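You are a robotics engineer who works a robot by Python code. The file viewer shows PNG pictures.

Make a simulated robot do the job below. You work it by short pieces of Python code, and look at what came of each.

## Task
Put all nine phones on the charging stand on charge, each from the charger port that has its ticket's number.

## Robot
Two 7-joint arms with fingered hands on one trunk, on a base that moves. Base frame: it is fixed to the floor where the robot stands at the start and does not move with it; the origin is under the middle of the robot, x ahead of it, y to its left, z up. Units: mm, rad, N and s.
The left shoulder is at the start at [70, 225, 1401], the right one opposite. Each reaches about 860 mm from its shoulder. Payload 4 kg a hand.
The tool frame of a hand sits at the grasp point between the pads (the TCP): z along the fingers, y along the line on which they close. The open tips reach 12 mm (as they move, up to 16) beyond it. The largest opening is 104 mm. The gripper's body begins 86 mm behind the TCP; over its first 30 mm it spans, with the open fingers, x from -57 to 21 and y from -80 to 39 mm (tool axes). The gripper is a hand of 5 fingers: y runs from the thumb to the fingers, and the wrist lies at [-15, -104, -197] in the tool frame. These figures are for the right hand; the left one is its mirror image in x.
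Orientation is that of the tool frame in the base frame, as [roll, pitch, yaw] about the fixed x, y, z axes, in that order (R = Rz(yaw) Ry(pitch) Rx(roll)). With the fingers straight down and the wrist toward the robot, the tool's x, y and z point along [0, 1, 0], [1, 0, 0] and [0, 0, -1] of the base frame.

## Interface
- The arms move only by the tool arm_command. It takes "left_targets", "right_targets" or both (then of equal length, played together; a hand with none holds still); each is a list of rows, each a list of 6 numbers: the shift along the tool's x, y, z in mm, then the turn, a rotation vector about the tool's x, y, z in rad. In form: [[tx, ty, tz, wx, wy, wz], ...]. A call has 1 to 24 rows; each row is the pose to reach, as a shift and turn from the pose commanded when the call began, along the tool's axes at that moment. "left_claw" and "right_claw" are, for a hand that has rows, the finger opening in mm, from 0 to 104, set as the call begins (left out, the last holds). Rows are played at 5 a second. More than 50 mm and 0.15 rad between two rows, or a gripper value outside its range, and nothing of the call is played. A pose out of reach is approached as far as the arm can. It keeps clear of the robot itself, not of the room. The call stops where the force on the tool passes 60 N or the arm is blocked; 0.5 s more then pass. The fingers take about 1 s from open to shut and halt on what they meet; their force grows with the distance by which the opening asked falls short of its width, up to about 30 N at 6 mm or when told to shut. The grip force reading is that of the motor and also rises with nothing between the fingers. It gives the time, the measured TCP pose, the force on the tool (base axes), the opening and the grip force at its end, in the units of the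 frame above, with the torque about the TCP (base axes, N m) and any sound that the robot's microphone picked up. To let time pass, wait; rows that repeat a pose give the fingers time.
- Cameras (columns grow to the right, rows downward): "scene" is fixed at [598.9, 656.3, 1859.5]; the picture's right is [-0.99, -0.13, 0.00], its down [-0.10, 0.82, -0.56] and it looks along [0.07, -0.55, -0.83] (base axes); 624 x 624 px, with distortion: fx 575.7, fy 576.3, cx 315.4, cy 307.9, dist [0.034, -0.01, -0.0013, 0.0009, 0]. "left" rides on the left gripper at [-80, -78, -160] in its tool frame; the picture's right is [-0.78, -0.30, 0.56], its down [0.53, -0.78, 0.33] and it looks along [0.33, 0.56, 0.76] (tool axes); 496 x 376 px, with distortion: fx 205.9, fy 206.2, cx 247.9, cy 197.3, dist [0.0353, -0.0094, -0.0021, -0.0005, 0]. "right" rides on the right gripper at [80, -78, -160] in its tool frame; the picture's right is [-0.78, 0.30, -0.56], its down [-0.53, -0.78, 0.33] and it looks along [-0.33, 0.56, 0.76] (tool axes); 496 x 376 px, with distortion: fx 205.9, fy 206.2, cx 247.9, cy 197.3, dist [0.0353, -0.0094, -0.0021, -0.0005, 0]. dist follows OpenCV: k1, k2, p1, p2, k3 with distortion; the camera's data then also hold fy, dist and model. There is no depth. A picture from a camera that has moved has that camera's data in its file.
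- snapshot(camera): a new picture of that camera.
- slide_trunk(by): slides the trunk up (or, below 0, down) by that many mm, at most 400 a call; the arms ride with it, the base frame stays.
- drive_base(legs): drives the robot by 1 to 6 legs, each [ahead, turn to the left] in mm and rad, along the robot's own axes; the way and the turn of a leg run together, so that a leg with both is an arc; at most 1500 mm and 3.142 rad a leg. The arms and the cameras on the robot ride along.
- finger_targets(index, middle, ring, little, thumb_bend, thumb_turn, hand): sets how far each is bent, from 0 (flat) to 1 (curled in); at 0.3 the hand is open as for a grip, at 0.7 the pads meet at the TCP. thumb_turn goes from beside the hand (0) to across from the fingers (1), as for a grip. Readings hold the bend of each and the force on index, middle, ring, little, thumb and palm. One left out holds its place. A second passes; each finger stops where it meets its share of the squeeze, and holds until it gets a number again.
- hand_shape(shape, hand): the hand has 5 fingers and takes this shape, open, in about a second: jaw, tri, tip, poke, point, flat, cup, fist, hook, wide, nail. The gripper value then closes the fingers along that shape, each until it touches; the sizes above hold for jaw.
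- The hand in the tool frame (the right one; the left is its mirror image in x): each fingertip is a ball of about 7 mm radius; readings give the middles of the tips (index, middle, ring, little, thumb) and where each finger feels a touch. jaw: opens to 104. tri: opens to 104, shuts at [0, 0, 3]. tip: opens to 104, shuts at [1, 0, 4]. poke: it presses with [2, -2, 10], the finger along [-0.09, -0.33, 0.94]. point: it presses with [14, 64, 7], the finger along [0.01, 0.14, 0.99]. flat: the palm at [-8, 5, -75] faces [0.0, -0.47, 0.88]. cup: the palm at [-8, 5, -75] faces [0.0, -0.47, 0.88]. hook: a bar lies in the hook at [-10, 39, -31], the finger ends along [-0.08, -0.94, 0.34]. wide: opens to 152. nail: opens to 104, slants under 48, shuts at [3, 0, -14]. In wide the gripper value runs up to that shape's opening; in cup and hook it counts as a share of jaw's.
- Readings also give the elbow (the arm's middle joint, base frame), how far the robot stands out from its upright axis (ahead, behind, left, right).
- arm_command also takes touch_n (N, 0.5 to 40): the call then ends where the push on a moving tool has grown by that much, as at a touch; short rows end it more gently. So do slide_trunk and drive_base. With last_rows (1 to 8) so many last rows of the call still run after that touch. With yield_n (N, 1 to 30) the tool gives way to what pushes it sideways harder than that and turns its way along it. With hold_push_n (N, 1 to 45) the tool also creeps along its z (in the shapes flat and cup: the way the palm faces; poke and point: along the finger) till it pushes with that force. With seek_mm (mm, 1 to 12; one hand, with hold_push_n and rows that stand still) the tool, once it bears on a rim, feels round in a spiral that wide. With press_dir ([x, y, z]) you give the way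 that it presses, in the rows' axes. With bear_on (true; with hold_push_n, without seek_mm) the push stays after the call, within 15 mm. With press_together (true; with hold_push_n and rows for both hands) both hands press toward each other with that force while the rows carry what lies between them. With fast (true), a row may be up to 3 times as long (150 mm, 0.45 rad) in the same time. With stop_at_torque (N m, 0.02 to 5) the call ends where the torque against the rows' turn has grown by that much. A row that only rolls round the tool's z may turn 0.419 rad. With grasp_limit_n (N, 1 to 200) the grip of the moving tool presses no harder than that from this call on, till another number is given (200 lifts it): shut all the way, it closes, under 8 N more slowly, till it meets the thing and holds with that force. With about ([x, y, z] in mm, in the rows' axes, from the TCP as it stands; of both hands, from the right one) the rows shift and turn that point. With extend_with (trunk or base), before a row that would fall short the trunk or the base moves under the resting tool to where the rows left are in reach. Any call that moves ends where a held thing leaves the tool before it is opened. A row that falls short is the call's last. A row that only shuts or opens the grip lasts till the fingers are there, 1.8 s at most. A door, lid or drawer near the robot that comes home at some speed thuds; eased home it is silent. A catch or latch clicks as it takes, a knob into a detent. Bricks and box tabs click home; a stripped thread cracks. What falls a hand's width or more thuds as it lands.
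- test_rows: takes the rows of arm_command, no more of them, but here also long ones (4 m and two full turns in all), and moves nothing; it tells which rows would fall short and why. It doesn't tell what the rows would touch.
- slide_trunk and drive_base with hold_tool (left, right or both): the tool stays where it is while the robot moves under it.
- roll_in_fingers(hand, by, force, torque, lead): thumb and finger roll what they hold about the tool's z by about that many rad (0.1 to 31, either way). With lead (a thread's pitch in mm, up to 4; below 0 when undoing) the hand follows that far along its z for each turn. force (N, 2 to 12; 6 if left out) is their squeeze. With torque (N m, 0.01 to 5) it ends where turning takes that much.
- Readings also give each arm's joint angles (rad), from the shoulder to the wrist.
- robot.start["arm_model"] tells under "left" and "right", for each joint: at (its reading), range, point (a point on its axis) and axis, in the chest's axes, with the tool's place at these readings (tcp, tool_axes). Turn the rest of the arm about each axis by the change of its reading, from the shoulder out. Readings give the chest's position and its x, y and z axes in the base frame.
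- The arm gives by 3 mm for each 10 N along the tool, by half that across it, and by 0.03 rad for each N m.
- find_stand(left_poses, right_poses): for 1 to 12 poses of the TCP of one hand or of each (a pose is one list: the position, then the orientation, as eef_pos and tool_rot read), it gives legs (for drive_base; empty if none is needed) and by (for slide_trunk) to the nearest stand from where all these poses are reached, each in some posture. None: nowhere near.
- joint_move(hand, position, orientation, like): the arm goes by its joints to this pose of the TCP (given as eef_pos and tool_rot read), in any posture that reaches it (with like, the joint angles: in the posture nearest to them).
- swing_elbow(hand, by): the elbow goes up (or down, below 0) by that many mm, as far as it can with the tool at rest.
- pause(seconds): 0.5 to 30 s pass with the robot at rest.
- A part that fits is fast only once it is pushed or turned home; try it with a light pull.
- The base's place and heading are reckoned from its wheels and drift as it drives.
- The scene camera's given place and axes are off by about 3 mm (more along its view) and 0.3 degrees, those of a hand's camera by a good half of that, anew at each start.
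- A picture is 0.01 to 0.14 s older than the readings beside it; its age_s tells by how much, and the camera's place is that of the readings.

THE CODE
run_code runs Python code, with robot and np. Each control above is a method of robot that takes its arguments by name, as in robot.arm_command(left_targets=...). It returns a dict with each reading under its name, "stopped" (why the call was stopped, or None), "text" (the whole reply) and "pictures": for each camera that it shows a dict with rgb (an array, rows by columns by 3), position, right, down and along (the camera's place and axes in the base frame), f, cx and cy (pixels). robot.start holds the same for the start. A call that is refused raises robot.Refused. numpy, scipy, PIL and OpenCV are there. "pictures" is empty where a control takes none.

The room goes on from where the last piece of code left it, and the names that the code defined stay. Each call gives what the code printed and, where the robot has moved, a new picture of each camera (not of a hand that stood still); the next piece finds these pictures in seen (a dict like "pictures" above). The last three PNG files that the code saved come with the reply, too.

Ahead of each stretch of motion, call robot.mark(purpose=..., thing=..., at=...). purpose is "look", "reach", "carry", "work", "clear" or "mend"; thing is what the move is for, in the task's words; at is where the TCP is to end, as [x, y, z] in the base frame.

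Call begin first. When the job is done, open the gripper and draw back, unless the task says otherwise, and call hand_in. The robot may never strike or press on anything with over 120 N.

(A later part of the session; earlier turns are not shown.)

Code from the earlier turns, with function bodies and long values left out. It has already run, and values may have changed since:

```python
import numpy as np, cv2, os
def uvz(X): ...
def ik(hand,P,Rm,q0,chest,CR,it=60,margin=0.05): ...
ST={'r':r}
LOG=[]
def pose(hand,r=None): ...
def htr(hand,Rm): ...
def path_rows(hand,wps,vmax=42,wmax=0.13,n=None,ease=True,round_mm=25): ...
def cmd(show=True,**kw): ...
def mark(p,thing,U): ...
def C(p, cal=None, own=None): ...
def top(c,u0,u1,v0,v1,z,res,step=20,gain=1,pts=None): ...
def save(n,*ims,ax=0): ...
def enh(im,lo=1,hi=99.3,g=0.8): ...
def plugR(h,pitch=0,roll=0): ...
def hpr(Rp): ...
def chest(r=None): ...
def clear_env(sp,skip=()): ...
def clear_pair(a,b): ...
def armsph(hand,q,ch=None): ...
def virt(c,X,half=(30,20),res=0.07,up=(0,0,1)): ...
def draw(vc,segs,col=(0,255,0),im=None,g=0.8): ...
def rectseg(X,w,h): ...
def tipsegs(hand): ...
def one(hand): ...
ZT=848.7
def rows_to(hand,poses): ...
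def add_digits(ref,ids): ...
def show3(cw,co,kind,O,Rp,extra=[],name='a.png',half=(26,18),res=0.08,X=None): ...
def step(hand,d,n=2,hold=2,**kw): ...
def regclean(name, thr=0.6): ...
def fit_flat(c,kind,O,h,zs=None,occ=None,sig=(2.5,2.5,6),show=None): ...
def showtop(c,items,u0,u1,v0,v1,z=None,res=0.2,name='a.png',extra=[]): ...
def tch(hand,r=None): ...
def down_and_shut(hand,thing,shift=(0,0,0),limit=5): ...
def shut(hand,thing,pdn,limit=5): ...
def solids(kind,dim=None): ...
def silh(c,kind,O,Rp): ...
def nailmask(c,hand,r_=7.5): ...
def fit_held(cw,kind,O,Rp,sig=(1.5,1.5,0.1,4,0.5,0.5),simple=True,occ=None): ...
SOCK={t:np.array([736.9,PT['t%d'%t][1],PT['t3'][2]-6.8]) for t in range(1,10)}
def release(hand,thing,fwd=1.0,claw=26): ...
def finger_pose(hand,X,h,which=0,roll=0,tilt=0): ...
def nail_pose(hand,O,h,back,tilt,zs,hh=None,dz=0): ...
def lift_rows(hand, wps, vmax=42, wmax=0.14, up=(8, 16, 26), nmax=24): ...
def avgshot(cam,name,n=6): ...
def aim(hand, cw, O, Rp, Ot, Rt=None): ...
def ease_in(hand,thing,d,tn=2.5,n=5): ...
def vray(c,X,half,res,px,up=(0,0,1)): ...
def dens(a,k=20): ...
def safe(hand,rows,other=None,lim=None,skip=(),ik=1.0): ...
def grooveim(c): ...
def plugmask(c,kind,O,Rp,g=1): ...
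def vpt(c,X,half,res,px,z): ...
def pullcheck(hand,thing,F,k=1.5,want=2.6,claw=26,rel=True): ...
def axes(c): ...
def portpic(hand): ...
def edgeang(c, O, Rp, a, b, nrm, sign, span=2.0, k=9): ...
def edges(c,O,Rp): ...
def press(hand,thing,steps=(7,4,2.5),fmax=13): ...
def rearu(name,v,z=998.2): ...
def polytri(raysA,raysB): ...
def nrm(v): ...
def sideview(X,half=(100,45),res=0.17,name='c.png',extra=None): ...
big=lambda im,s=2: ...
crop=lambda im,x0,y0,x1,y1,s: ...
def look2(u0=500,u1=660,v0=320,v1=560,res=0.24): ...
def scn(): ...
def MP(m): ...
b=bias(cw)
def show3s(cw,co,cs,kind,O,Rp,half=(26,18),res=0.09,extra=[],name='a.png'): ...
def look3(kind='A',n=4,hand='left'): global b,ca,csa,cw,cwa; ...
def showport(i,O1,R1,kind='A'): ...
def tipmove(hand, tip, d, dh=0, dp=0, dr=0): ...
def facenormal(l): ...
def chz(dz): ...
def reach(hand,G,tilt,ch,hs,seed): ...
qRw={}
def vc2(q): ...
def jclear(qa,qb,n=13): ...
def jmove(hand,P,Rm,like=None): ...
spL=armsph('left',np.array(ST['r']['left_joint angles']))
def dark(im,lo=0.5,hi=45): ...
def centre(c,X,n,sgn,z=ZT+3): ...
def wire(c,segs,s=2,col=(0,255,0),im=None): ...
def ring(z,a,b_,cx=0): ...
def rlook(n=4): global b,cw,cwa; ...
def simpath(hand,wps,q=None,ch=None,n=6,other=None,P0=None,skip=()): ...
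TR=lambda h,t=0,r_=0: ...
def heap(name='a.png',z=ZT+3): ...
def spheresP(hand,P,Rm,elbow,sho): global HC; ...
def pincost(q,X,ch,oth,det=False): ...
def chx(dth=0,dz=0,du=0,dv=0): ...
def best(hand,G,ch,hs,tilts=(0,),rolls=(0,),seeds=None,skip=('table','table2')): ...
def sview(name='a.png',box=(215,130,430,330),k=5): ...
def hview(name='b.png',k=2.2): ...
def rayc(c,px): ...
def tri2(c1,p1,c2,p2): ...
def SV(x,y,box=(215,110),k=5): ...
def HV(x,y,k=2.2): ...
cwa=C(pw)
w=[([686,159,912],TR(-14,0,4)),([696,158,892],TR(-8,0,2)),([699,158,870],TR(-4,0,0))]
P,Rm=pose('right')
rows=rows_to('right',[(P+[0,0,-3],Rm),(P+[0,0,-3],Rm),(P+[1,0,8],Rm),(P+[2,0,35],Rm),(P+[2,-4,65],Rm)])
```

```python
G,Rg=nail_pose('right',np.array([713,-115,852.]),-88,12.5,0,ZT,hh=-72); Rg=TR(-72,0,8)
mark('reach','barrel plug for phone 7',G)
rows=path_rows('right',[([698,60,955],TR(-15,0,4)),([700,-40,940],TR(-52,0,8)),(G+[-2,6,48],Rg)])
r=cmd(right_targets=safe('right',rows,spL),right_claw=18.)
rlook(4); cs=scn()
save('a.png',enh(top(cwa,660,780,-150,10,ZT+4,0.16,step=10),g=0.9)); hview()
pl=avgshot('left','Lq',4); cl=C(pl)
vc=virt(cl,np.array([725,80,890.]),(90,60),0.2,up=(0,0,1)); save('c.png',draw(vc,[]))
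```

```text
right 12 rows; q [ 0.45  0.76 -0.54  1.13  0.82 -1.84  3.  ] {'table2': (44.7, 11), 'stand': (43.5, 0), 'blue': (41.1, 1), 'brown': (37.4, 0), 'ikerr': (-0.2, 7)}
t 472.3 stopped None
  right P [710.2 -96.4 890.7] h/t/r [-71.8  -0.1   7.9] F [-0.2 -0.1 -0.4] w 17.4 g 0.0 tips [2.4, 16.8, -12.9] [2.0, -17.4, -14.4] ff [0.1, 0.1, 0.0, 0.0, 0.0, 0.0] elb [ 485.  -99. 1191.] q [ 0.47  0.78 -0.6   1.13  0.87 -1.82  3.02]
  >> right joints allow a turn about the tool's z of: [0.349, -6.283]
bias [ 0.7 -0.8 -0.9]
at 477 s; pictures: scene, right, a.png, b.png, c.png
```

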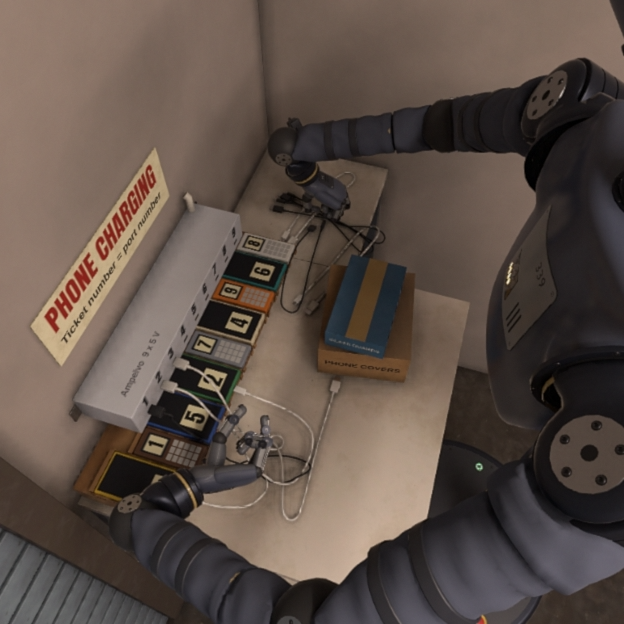

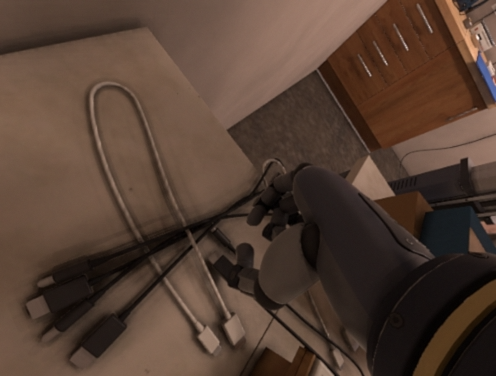

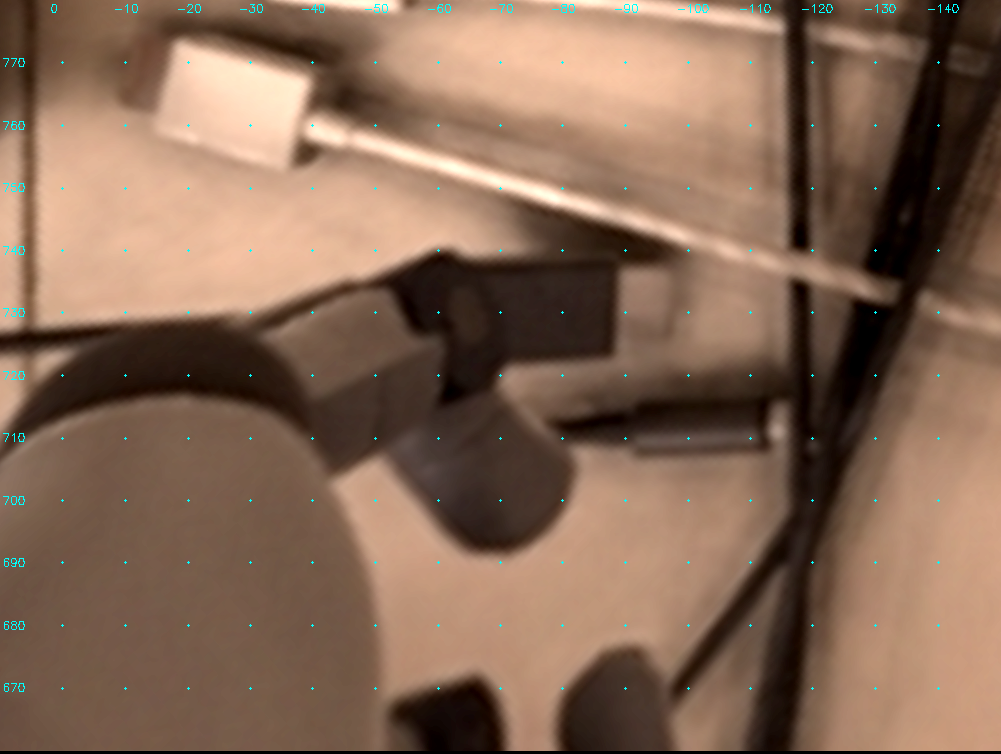

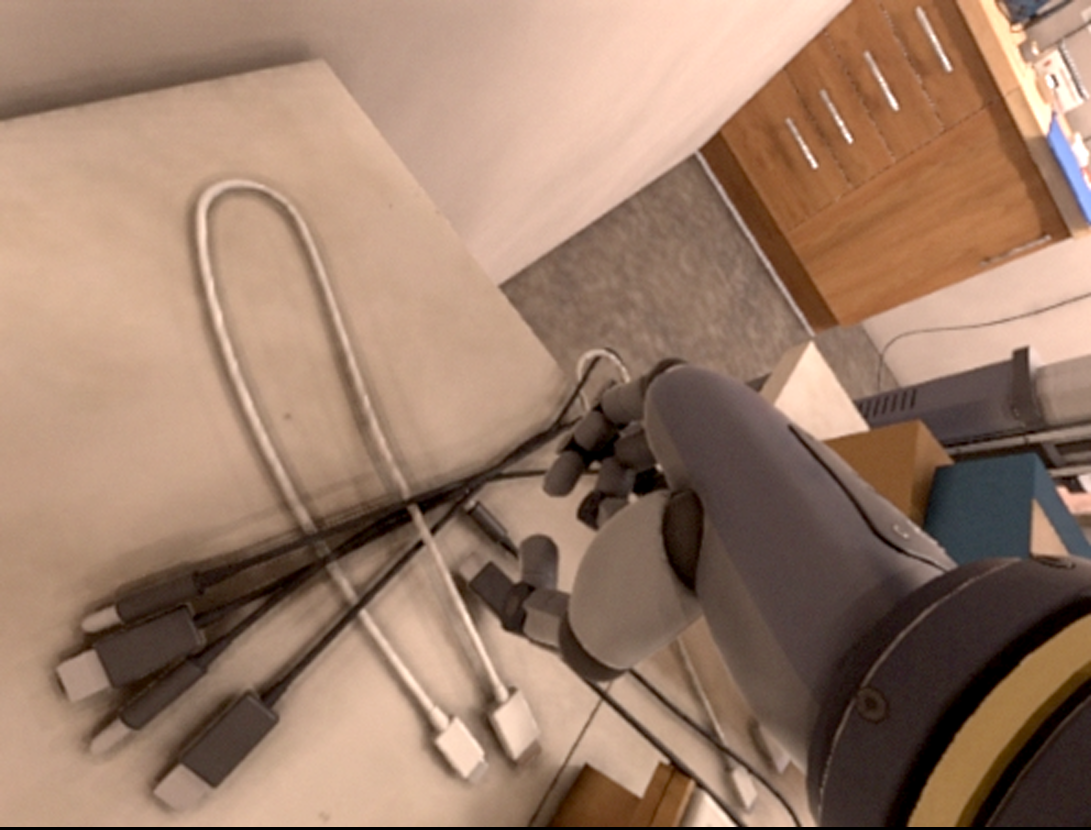

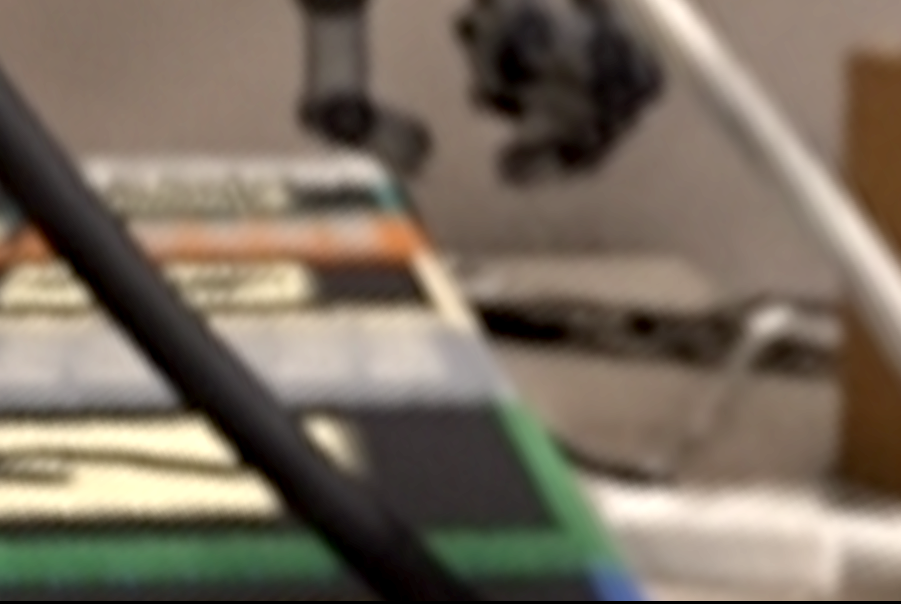

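```python
O,Rp=fit_flat(cwa,'B',np.array([712.2,-111.6,852.5]),-88); print(O,hpr(Rp))
Rg=TR(-82,0,13)
Gp=O-Rp[:,0]*12.0; Gp[2]=ZT+1.3+1.4
G=Gp-Rg@np.array([1.0,-1.3,-7.2])+[b[0],b[1],0]; print(G)
q=simpath('right',[(G+[0,-6,22],Rg),(G+[0,-6,4],Rg),(G,Rg)],other=spL,n=3)
show3(cwa,None,'B',O,Rp,half=(30,22),res=0.1)
```

```text
fit [ 712.05 -112.58  852.55  -87.38    0.     -0.  ] sd [0.12 0.13 0.02 0.36 0.05 0.05] rms 4.5
[ 712.05 -112.58  852.55] [-87.38  -0.     0.  ]
[ 712.46 -100.38  844.09]
[ 712. -106.  866.] [-82.  -0.  13.] [ 0.36  0.64 -0.25  1.05  0.64 -1.79  3.  ] err 0.2 dq 0.16 {'table2': 18}
[ 712. -106.  848.] [-82.  -0.  13.] [ 0.37  0.62 -0.26  0.98  0.63 -1.74  2.98] err 0.2 dq 0.03 {'table2': 0}
[ 712. -100.  844.] [-82.  -0.  13.] [ 0.37  0.61 -0.27  0.98  0.62 -1.73  2.99] err 0.0 dq 0.00 {'table2': -3}
at 477 s; pictures: a.png
```

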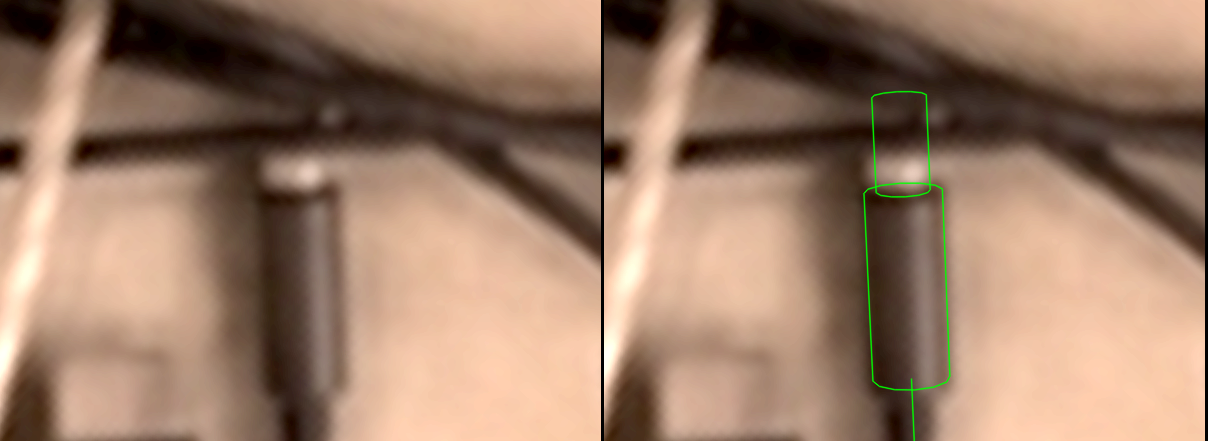

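```python
mark('reach','barrel plug for phone 7',G)
rows=path_rows('right',[(G+[0,-4,22],Rg),(G+[0,-4.5,5],Rg)],vmax=16)
r=cmd(right_targets=safe('right',rows,spL),right_claw=15.)
P,Rm=pose('right')
pdn=down_and_shut('right','barrel',shift=(G[0]-P[0],G[1]-P[1],-1.5))
rlook(3); show3(cwa,None,'B',O,Rp,extra=tipsegs('right'),half=(30,22),res=0.1)
```

```text
right 5 rows; q [ 0.37  0.62 -0.26  0.99  0.62 -1.74  2.99] {'table2': (1.6, 4), 'ikerr': (-0.2, 0)}
t 478.7 stopped None
  right P [ 711.4 -105.9  851.1] h/t/r [-82.    0.4  12.8] F [-1.3  0.3  4.3] w 15.2 g 0.0 tips [3.2, 13.4, -13.9] [2.6, -16.2, -15.0] ff [0.0, 0.1, 0.1, 0.0, 0.1, 0.0] elb [ 470.  -68. 1154.] q [ 0.37  0.63 -0.27  1.    0.63 -1.75  3.  ]
  >> right joints allow a turn about the tool's z of: [1.047, -3.142]
 down [712.6 -99.8 849.6] Fz [-0.16, -0.21, 1.79] ff [0.0, 0.1, 0.1, 0.1, 0.1, 0.0] touch None z None
bias [ 0.5 -0.5 -0.3]
at 481 s; pictures: scene, right, a.png
```

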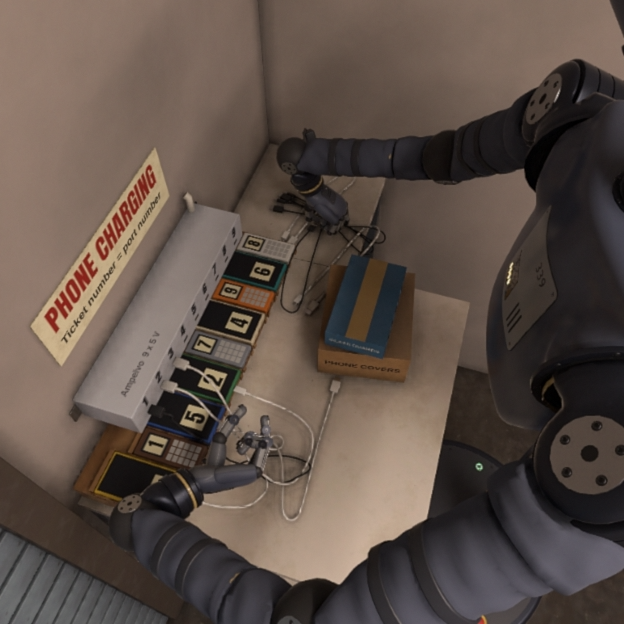

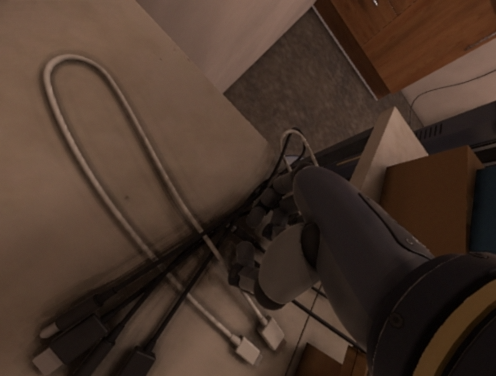

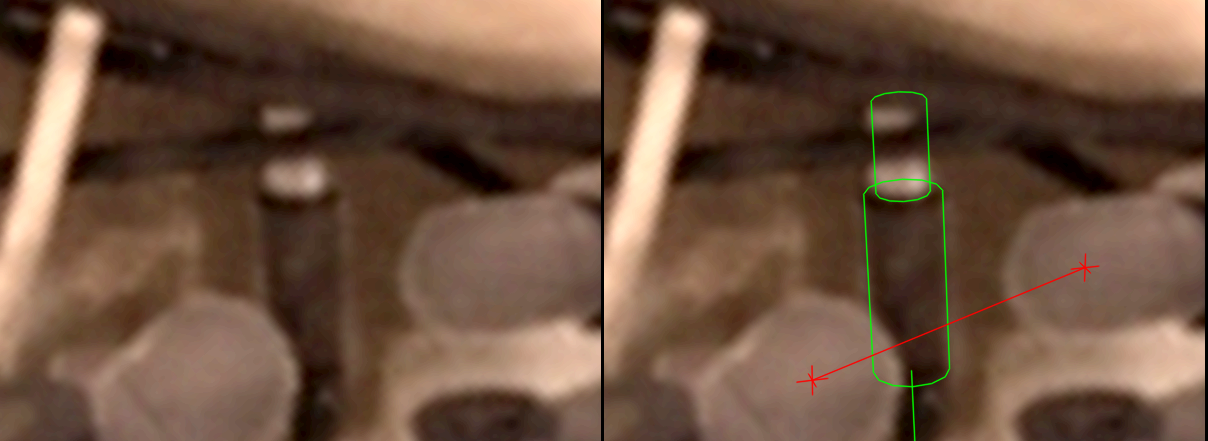

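```python
for l in LOG[-4:]:
    print(uvz(l['right_force']).round(1),uvz(l['right_wrist_torque']).round(3),l.get('right_mean force'))
hview()
```

```text
[0.4 0.3 0.1] [-0.01 -0.03  0.02] None
[-0.2 -0.1 -0.4] [ 0.    0.   -0.01] None
[-1.3  0.3  4.3] [-0.05  0.15  0.01] None
[-0.1 -0.5  1.7] [-0.03  0.07  0.03] [-0.16, -0.21, 1.79]
at 481 s; pictures: b.png
```

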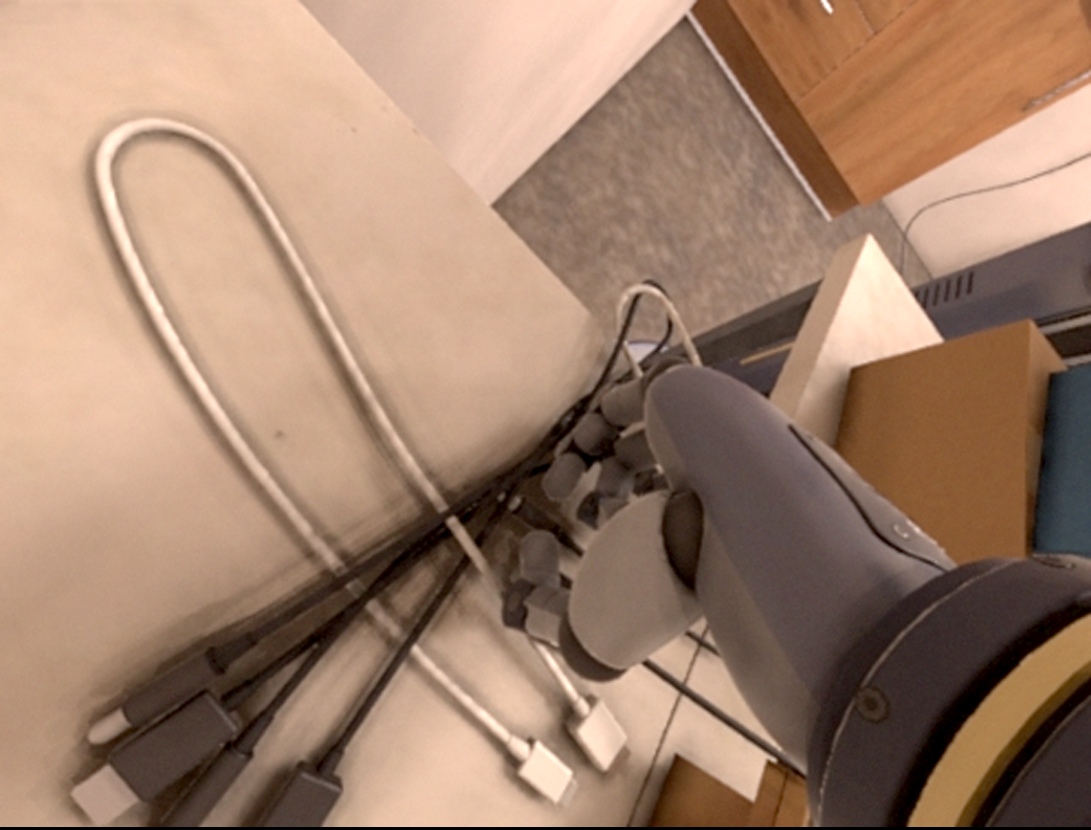

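```python
Rg=TR(-85,0,4)
Gp=O-Rp[:,0]*12.0; Gp[2]=ZT+1.3+0.4
G=Gp-Rg@np.array([1.0,-1.3,-7.2])+[b[0],b[1],0]; print(G)
rows=rows_to('right',[(G+[-0.3,-3,8.5],TR(-83,0,9)),(G+[-0.3,-6.5,6],Rg),(G+[-0.3,-7,3],Rg)])
r=cmd(right_targets=safe('right',rows,spL))
P,Rm=pose('right')
pdn=down_and_shut('right','barrel',shift=(0,0,-1.5))
print(uvz(ST['r']['right_wrist_torque']).round(3))
rlook(3); show3(cwa,None,'B',O,Rp,extra=tipsegs('right'),half=(30,22),res=0.1)
```

```text
[ 711.15 -100.15  843.13]
right 3 rows; q [ 0.56  0.56 -0.34  0.69  0.58 -1.8   2.95] {'table2': (1.2, 2), 'ikerr': (-0.2, 2)}
t 485.2 stopped None
  right P [ 711.4 -105.8  845.7] h/t/r [-84.7  -0.5   4.1] F [0.3 0.2 0.6] w 15.7 g 0.1 tips [3.0, 15.5, -13.4] [2.6, -16.2, -15.0] ff [0.0, 0.0, 0.0, 0.1, 0.0, 0.0] elb [ 518.  -39. 1168.] q [ 0.55  0.56 -0.34  0.69  0.58 -1.79  2.94]
  >> right joints allow a turn about the tool's z of: [0.175, -6.283]
 down [ 711.1 -105.7  845.2] Fz [-0.04, -0.05, 3.33] ff [0.0, 0.0, 0.0, 0.0, 0.1, 0.0] touch None z None
[-0.03  0.07 -0.02]
bias [ 0.8 -0.4 -0.1]
at 488 s; pictures: scene, right, a.png
```

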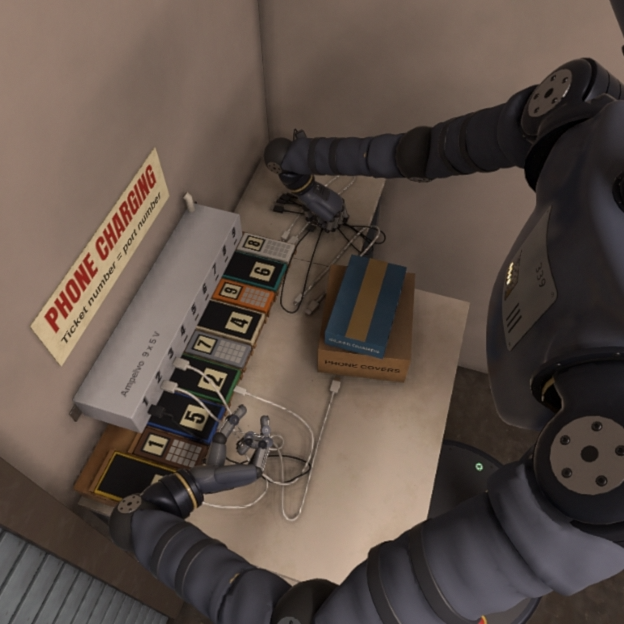

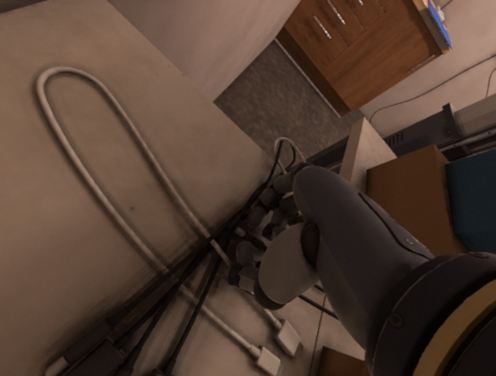

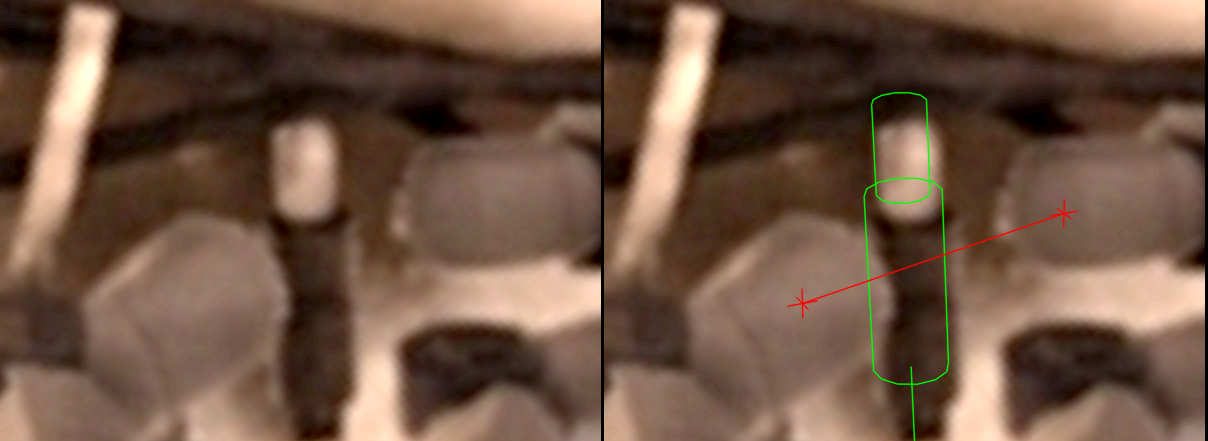

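```python
P,Rm=pose('right')
rows=rows_to('right',[(P+[0,d,0.6],Rm) for d in (3,6,9,11,11,11)])
r=cmd(right_targets=rows,hold_push_n=2,press_dir=pdn)
print(tch('right'),uvz(ST['r']['right_wrist_torque']).round(3),chest()[0])
rlook(3); show3(cwa,None,'B',O,Rp,extra=tipsegs('right'),half=(30,22),res=0.1,X=O+[0,12,0])
```

```text
t 492.1 stopped None
  right P [711.6 -96.7 845. ] h/t/r [-84.6  -0.3   4.1] F [-0.  -0.9  3.1] w 14.9 g 0.0 tips [2.7, 14.5, -12.6] [2.6, -16.2, -15.0] ff [0.1, 0.0, 0.0, 0.0, 0.7, 0.0] elb [ 512.  -40. 1162.] q [ 0.54  0.55 -0.33  0.73  0.58 -1.81  2.96]
  >> right joints allow a turn about the tool's z of: [0.175, -6.283]
{4: [-1.8, -17.8, -7.0]} [0.03 0.08 0.01] [ 230.81  320.88 1398.8 ]
bias [ 0.7 -0.6 -0.3]
at 493 s; pictures: scene, right, a.png
```

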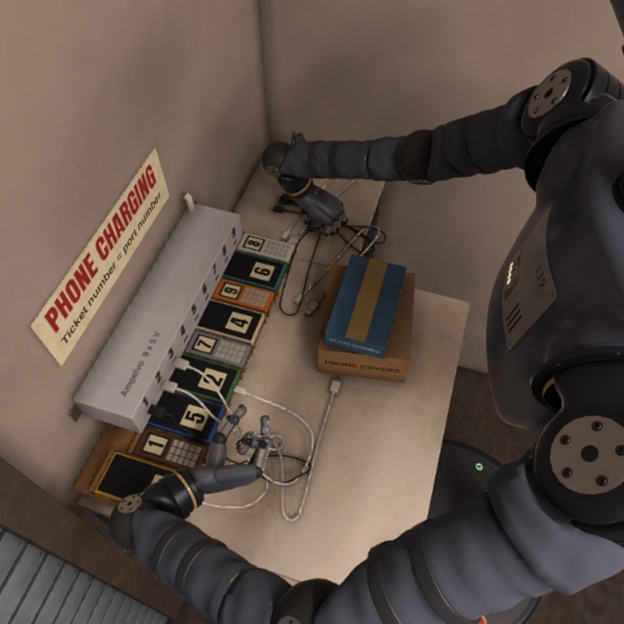

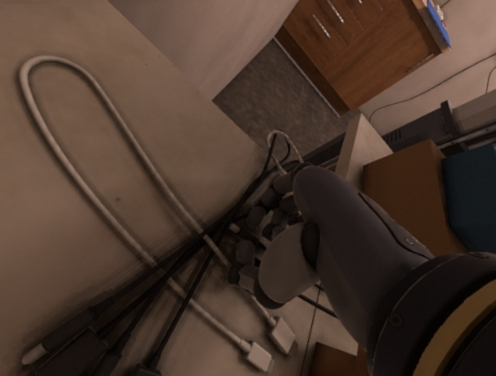

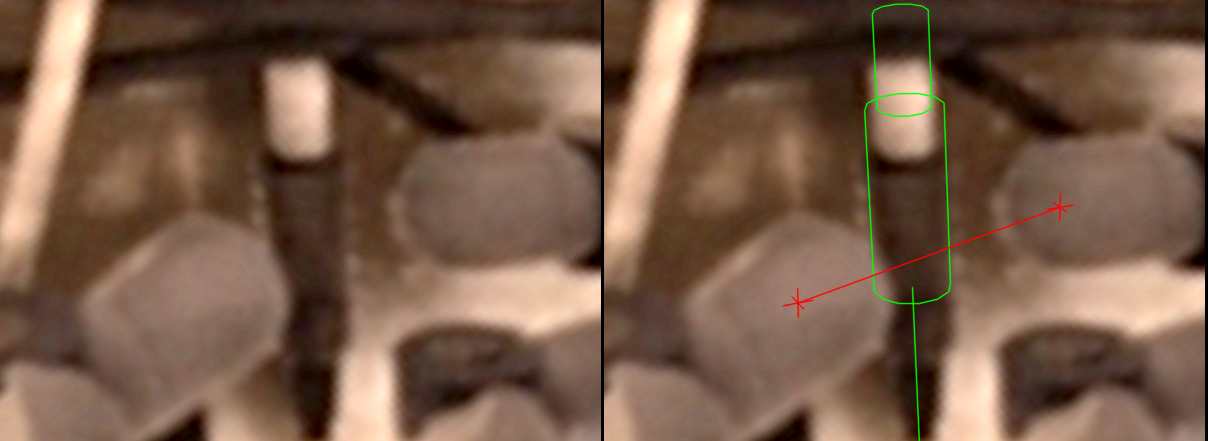

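```python
P,Rm=pose('right')
rows=rows_to('right',[(P+[0.3,d,0.8],Rm) for d in (3,5.5,5.5,5.5)])
r=cmd(right_targets=rows,hold_push_n=2,press_dir=pdn)
print(tch('right'),uvz(ST['r']['right_wrist_torque']).round(3))
rlook(3); O2,Rp2=fit_flat(cwa,'B',O+[0,6.5,0],-87,occ=nailmask(cwa,'right')); P,Rm=pose('right'); print('grip behind front',(O2-(P-b+Rm@np.array([1,-1.3,-7.2])))@Rp2)
show3(cwa,None,'B',O2,Rp2,extra=tipsegs('right'),half=(30,22),res=0.1,X=O+[0,12,0])
```

```text
t 497.4 stopped None
  right P [711.6 -89.5 845.4] h/t/r [-84.6  -0.3   4.1] F [-0.7 -0.1  2.3] w 14.4 g 0.0 tips [2.7, 14.5, -12.6] [3.6, -16.4, -15.6] ff [0.0, 0.1, 0.0, 0.0, 0.1, 0.0] elb [ 510.  -37. 1162.] q [ 0.53  0.54 -0.33  0.75  0.58 -1.82  2.98]
  >> right joints allow a turn about the tool's z of: [0.349, -6.283]
None [-0.01  0.08 -0.01]
bias [0.5 0.4 0.3]
 fit [ 714.58 -105.59  852.55  -83.41    0.      0.  ] sd [0.09 0.11 0.02 0.68 0.05 0.05] rms 2.0
grip behind front [15.    0.88  0.17]
at 499 s; pictures: scene, right, a.png
```

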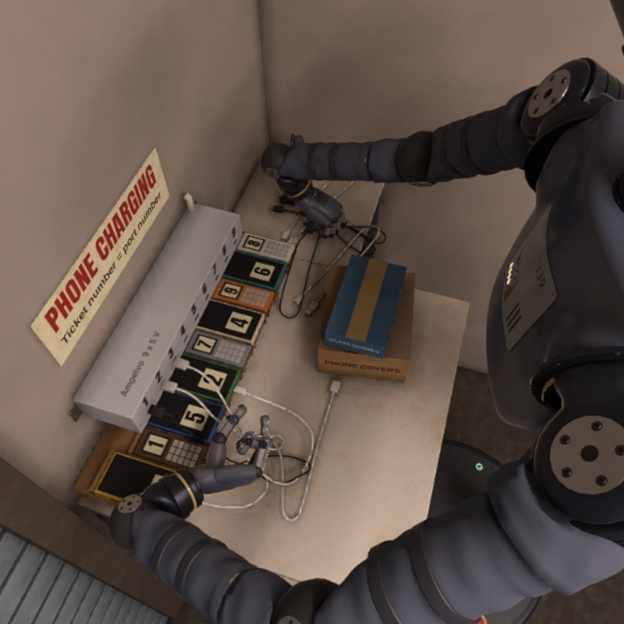

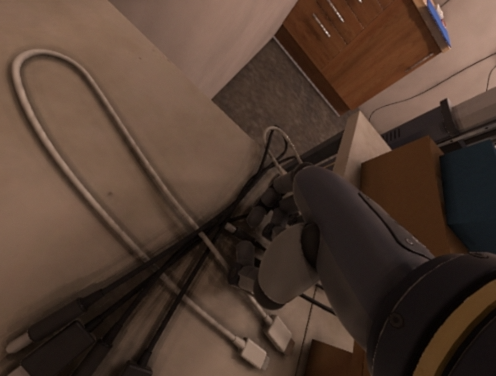

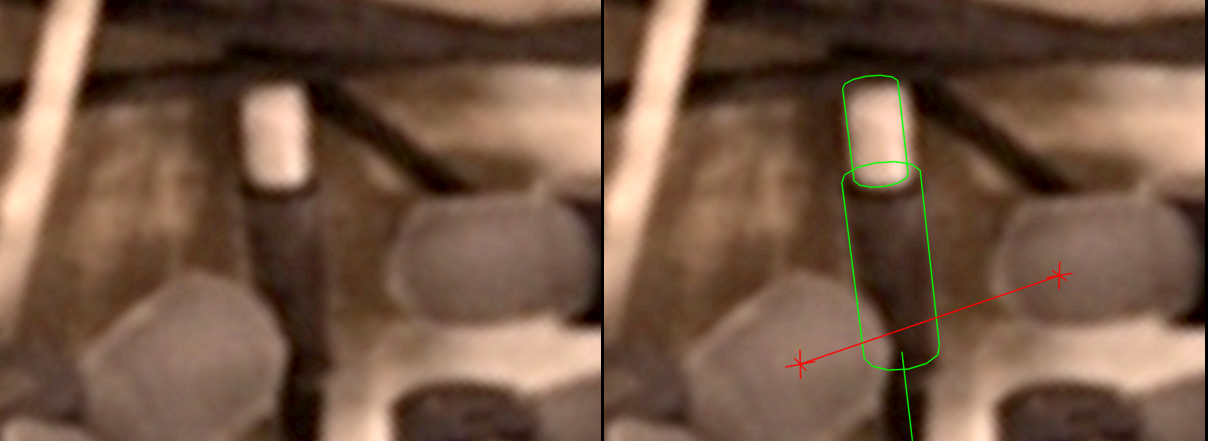

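```python
P,Rm=pose('right'); Rg=TR(-84.5,0,0.5)
Pn=P+Rm@np.array([1,-1.3,-7.2])+[0.8,-2.6,-0.3]-Rg@np.array([1,-1.3,-7.2])
rows=rows_to('right',[(Pn,Rg)]*4)
pdn=[float(a) for a in Rm.T@np.array([0,0,-1.])]
r=cmd(right_targets=rows,hold_push_n=3,press_dir=pdn); print(tch('right'),uvz(ST['r']['right_wrist_torque']).round(3))
pdn=[float(a) for a in pose('right')[1].T@np.array([0,0,-1.])]
shut('right','barrel plug',pdn)
rlook(3); O2,Rp2=fit_flat(cwa,'B',O2,-84,occ=nailmask(cwa,'right')); P,Rm=pose('right'); print('grip behind front',(O2-(P-b+Rm@np.array([1,-1.3,-7.2])))@Rp2)
show3(cwa,None,'B',O2,Rp2,extra=tipsegs('right'),half=(30,22),res=0.1,X=O+[0,12,0])
```

```text
t 502.8 stopped None
  right P [711.5 -92.8 843.7] h/t/r [-84.5   0.2   0.4] F [-0.6 -0.5  1.9] w 15.7 g 0.0 tips [2.7, 14.5, -12.6] [3.6, -16.4, -15.6] ff [0.0, 0.0, 0.0, 0.0, 0.0, 0.0] elb [ 535.  -22. 1173.] q [ 0.63  0.51 -0.38  0.57  0.54 -1.81  2.94]
  >> right joints allow a turn about the tool's z of: [0.175, -5.236]
None [-0.03  0.03 -0.01]
 shut [711.3 -92.7 843.5] w 4.5 ff [4.3, 0.1, 0.0, 0.0, 4.2, 0.0] tips [3.9, 8.2, -13.8] [1.7, -10.3, -16.6] touch {0: [1.8, 3.4, -10.1], 4: [2.3, -5.6, -11.7]}
bias [-0.5  0.2  0.5]
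 fit [ 715.54 -106.17  852.55  -81.01    0.      0.  ] sd [0.08 0.12 0.02 0.45 0.05 0.05] rms 2.6
grip behind front [12.72  0.44  2.32]
at 506 s; pictures: scene, right, a.png
```

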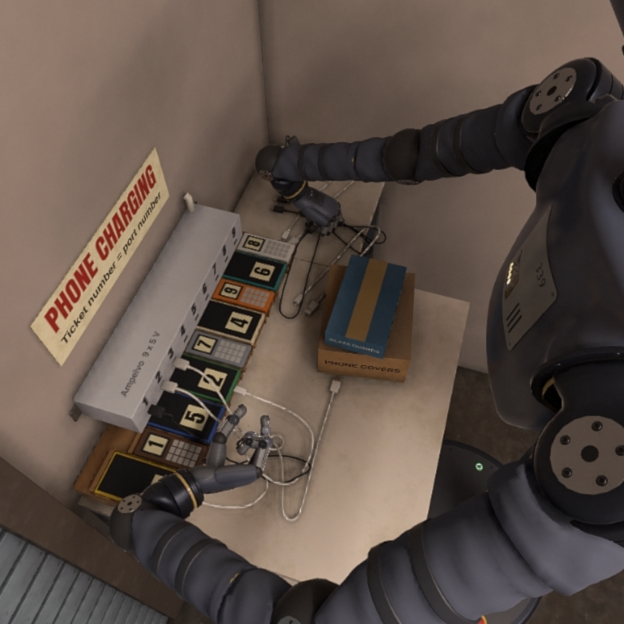

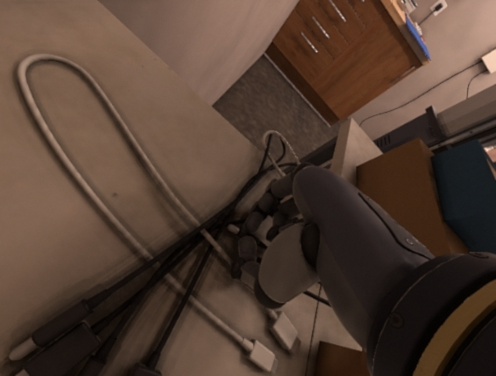

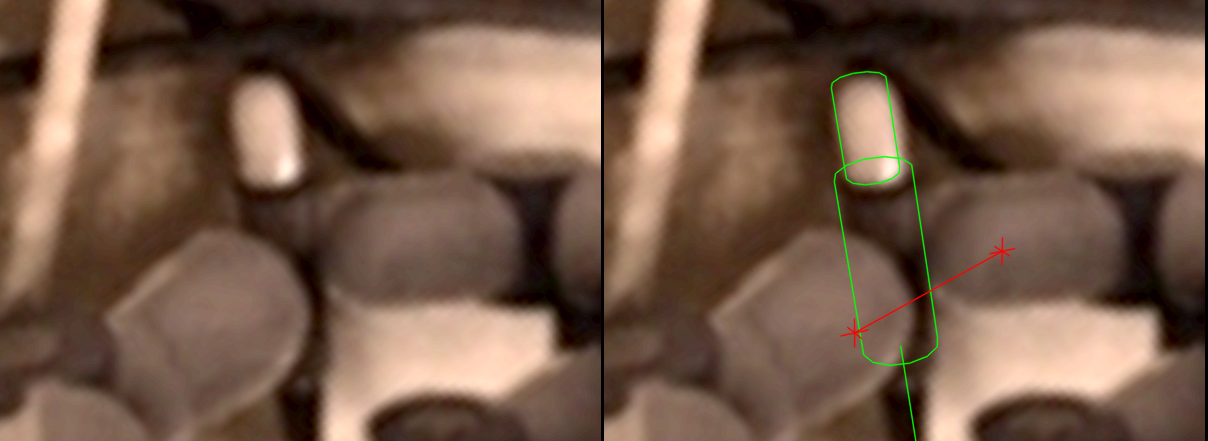

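```python
print([ (l['time'],l['left_width'],l['left_finger forces'][0]) for l in LOG if 2<l['left_width']<7.5][:14])
def inhand(O,Rp):
    P,Rm=pose('right'); return Rm.T@(O+b-P),Rm.T@Rp
def held(IH):
    P,Rm=pose('right'); return P+Rm@IH[0]-b,Rm@IH[1]
def toolfor(IH,Ot,Rt):
    Rm=Rt@IH[1].T; return np.array(Ot,float)+b-Rm@IH[0],Rm
IH=inhand(O2,Rp2); print(IH[0],hpr(np.diag([1,-1,-1.])@IH[1]))
S=np.array(SOCK[7]); print(S)
for ro in (0,5,10):
    Pt,Rt_=toolfor(IH,S+[-22,0,0],plugR(0,0,ro)); print(ro,Pt,htr('right',Rt_))
    q,e=ik('right',Pt,Rt_,qRw[7],*chest(),margin=0.0); print(q.round(2),e,clear_pair(armsph('right',q),spL))
    Pt,Rt_=toolfor(IH,S+[5,0,0],plugR(0,0,ro))
    q,e=ik('right',Pt,Rt_,qRw[7],*chest(),margin=0.0); print(q.round(2),e,clear_pair(armsph('right',q),spL),{k:round(v) for k,v in clear_env(armsph('right',q)).items() if v<20})
```

```text
[(19.2, 5.5, 8.4), (20.4, 5.3, 5.0), (25.0, 4.0, 11.4), (26.1, 4.0, 11.4), (27.9, 4.0, 11.5), (31.5, 4.2, 13.0), (39.6, 6.9, 6.6), (41.8, 6.0, 19.0), (43.0, 6.0, 18.8), (47.2, 5.3, 18.7), (48.3, 5.3, 18.5), (49.4, 5.6, 18.6), (59.5, 7.4, 5.0), (103.7, 5.7, 15.5)]
[13.68 -2.54 -9.46] [ 3.54 -0.26 -0.48]
[736.9  305.92 906.46]
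0 [700.66 304.46 897.41] [-3.54  0.23  0.49]
[ 0.82  0.08 -1.4   1.15  0.65 -1.96  2.83] 0.007594532506546324 33.08592483403221
[ 0.86  0.04 -1.4   1.03  0.66 -1.91  2.76] 0.04768584139195691 35.63341721868177 {'stand': -6, 'charger': 9, 'cordsA': 1, 'cordsB': 12}
5 [700.66 305.3  897.31] [-3.56 -0.08  5.48]
[ 0.8   0.14 -1.37  1.23  0.67 -1.91  2.83] 0.01647427787990722 50.56760175455088
[ 0.84  0.1  -1.36  1.11  0.67 -1.87  2.77] 0.027844619351352195 52.70271132241943 {'stand': -3, 'charger': 14, 'cordsA': 10, 'cordsB': 15}
10 [700.66 306.14 897.28] [-3.6  -0.4  10.47]
[ 0.79  0.19 -1.34  1.3   0.69 -1.86  2.83] 0.1126559327550336 67.9239844359897
[ 0.83  0.16 -1.33  1.19  0.69 -1.82  2.77] 0.09966504726451987 69.74879410731026 {'stand': -3, 'charger': 19, 'cordsA': 19, 'cordsB': 19}
at 506 s; pictures: none, as the robot has not moved
```

```python
Pt,Rt_=toolfor(IH,S+[-22,0,0],plugR(0,0,8))
mark('carry','barrel plug for phone 7',Pt)
w=[([714,-80,900],TR(-72,0,5)),([722,-45,965],TR(-40,0,12)),([735,20,1015],TR(-5,0,15)),([742,110,1045],TR(15,0,16))]
rows=lift_rows('right',w,vmax=36,up=(6,14,24))
r=cmd(right_targets=safe('right',rows,spL),grasp_limit_n=18)
cs=scn(); cw=one('right'); sview(box=(215,130,430,330)); hview()
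```

```text
right 18 rows; q [ 0.64  0.74 -0.78  1.88  0.66 -2.01  2.13] {'table2': (5.4, 0), 'ikerr': (-0.3, 17)}
t 510.7 stopped None
  right P [ 741.3  111.1 1044.5] h/t/r [14.8 -0.2 16.2] F [ 0.4  0.1 -0.5] w 2.2 g 17.9 tips [4.1, 7.2, -14.6] [3.3, -11.8, -14.2] ff [15.7, 0.0, 0.1, 0.0, 16.2, 0.0] elb [ 533. -103. 1240.] q [ 0.79  0.83 -0.99  1.87  0.8  -1.91  2.25]
  >> right joints allow a turn about the tool's z of: [0.873, -1.745]
R204 own [-0.09 -0.5   0.35  1.52  0.23  0.55] rms px 0.50
at 512 s; pictures: scene, right, a.png, b.png
```

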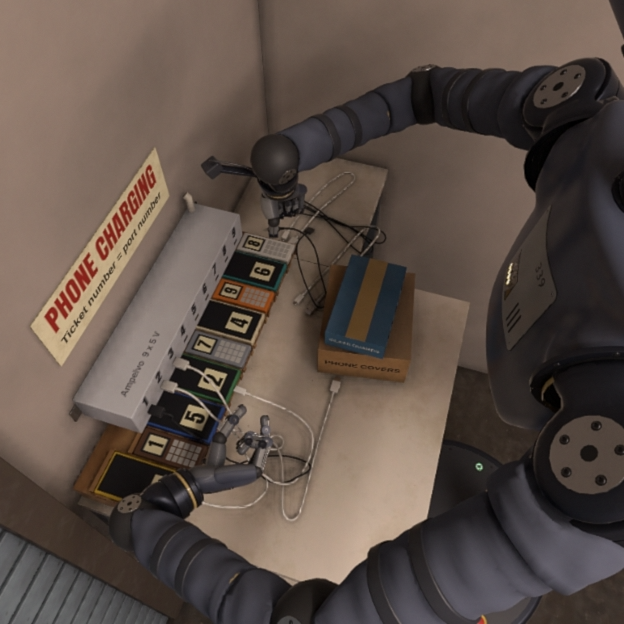

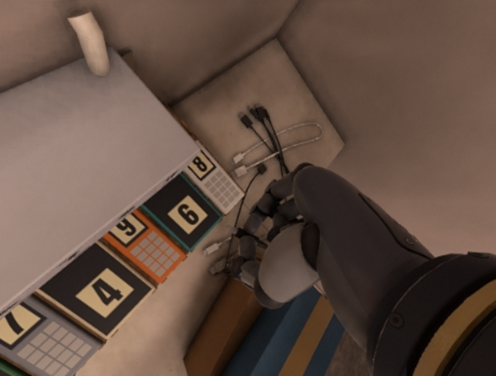

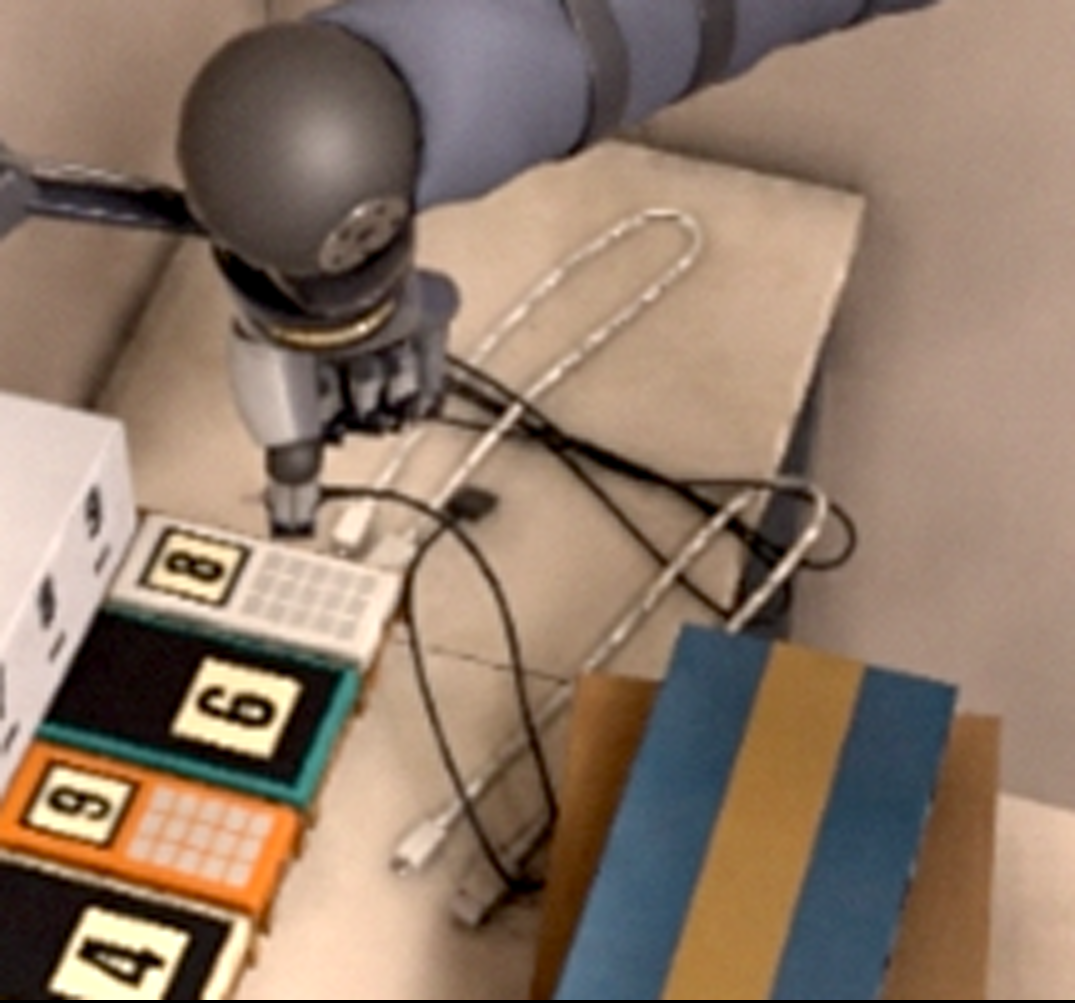

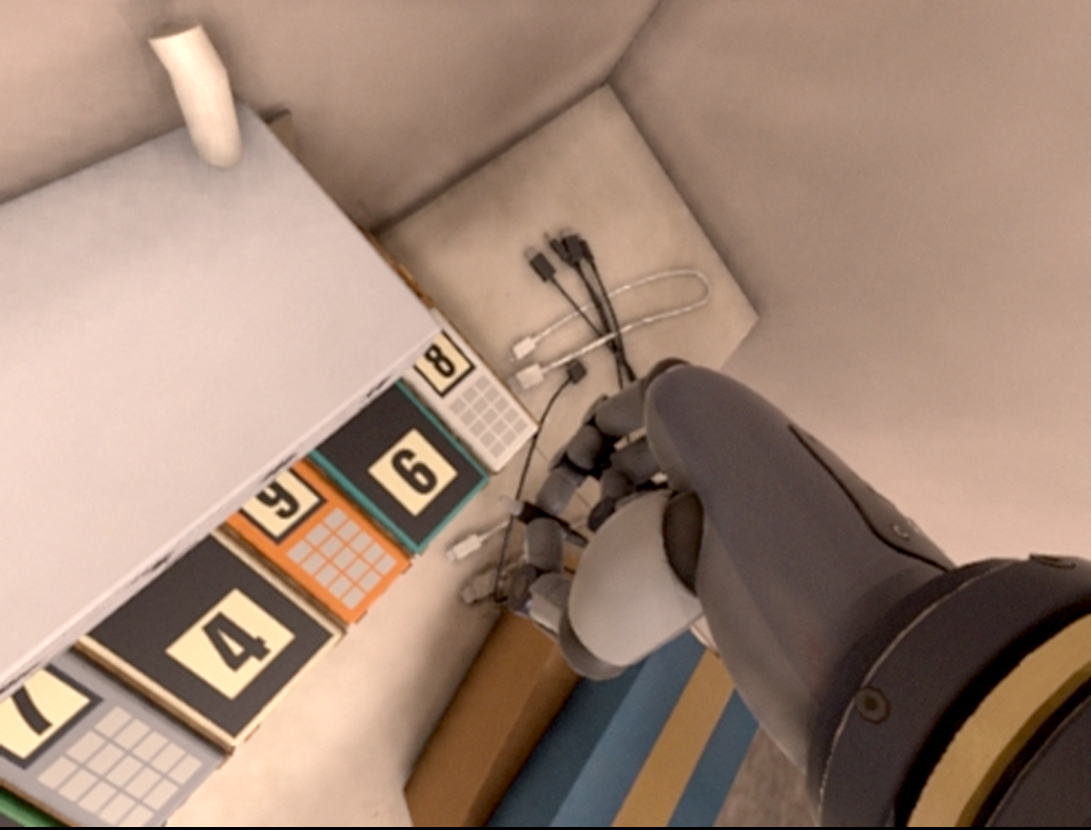

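```python
w=[([742,195,1035],TR(15,0,16)),([725,265,985],TR(8,0,13)),(Pt+[2,-2,35],TR(0,0,10)),(Pt+[2,0,8],Rt_)]
rows=path_rows('right',w,vmax=32)
r=cmd(right_targets=safe('right',rows,spL))
rlook(4); cs=scn(); sview('b.png',box=(215,190,430,420),k=4.5)
Oe,Rpe=held(IH); print(Oe,hpr(Rpe))
show3(cwa,None,'B',Oe,Rpe,extra=rectseg(S,7,7),half=(30,22),res=0.1)
```

```text
right 10 rows; q [ 0.74  0.16 -1.24  1.29  0.57 -1.94  2.77] {'stand': (21.8, 9), 'charger': (36.0, 9), 'blue': (44.1, 8), 'brown': (43.7, 9), 'cordsA': (30.3, 9), 'cordsB': (17.5, 9), 'cordsC': (16.7, 9), 'ikerr': (-0.1, 5)}
t 516.8 stopped None
  right P [704.6 304.7 903.7] h/t/r [-3.5 -0.4  8.6] F [ 0.2 -0.2 -0.3] w 2.0 g 18.0 tips [4.4, 7.6, -12.5] [2.2, -10.7, -15.3] ff [16.8, 0.0, 0.1, 0.0, 17.1, 0.1] elb [ 573.  100. 1175.] q [ 0.81  0.18 -1.34  1.28  0.69 -1.9   2.82]
  >> right joints allow a turn about the tool's z of: [0.349, -6.283]
R205 own [-0.61 -0.13 -0.1   0.3   0.38  3.71] rms px 0.55
bias [-0.5  0.4 -0.2]
[718.92 304.54 913.57] [ 0.12 -0.13  8.1 ]
at 519 s; pictures: scene, right, b.png, a.png
```

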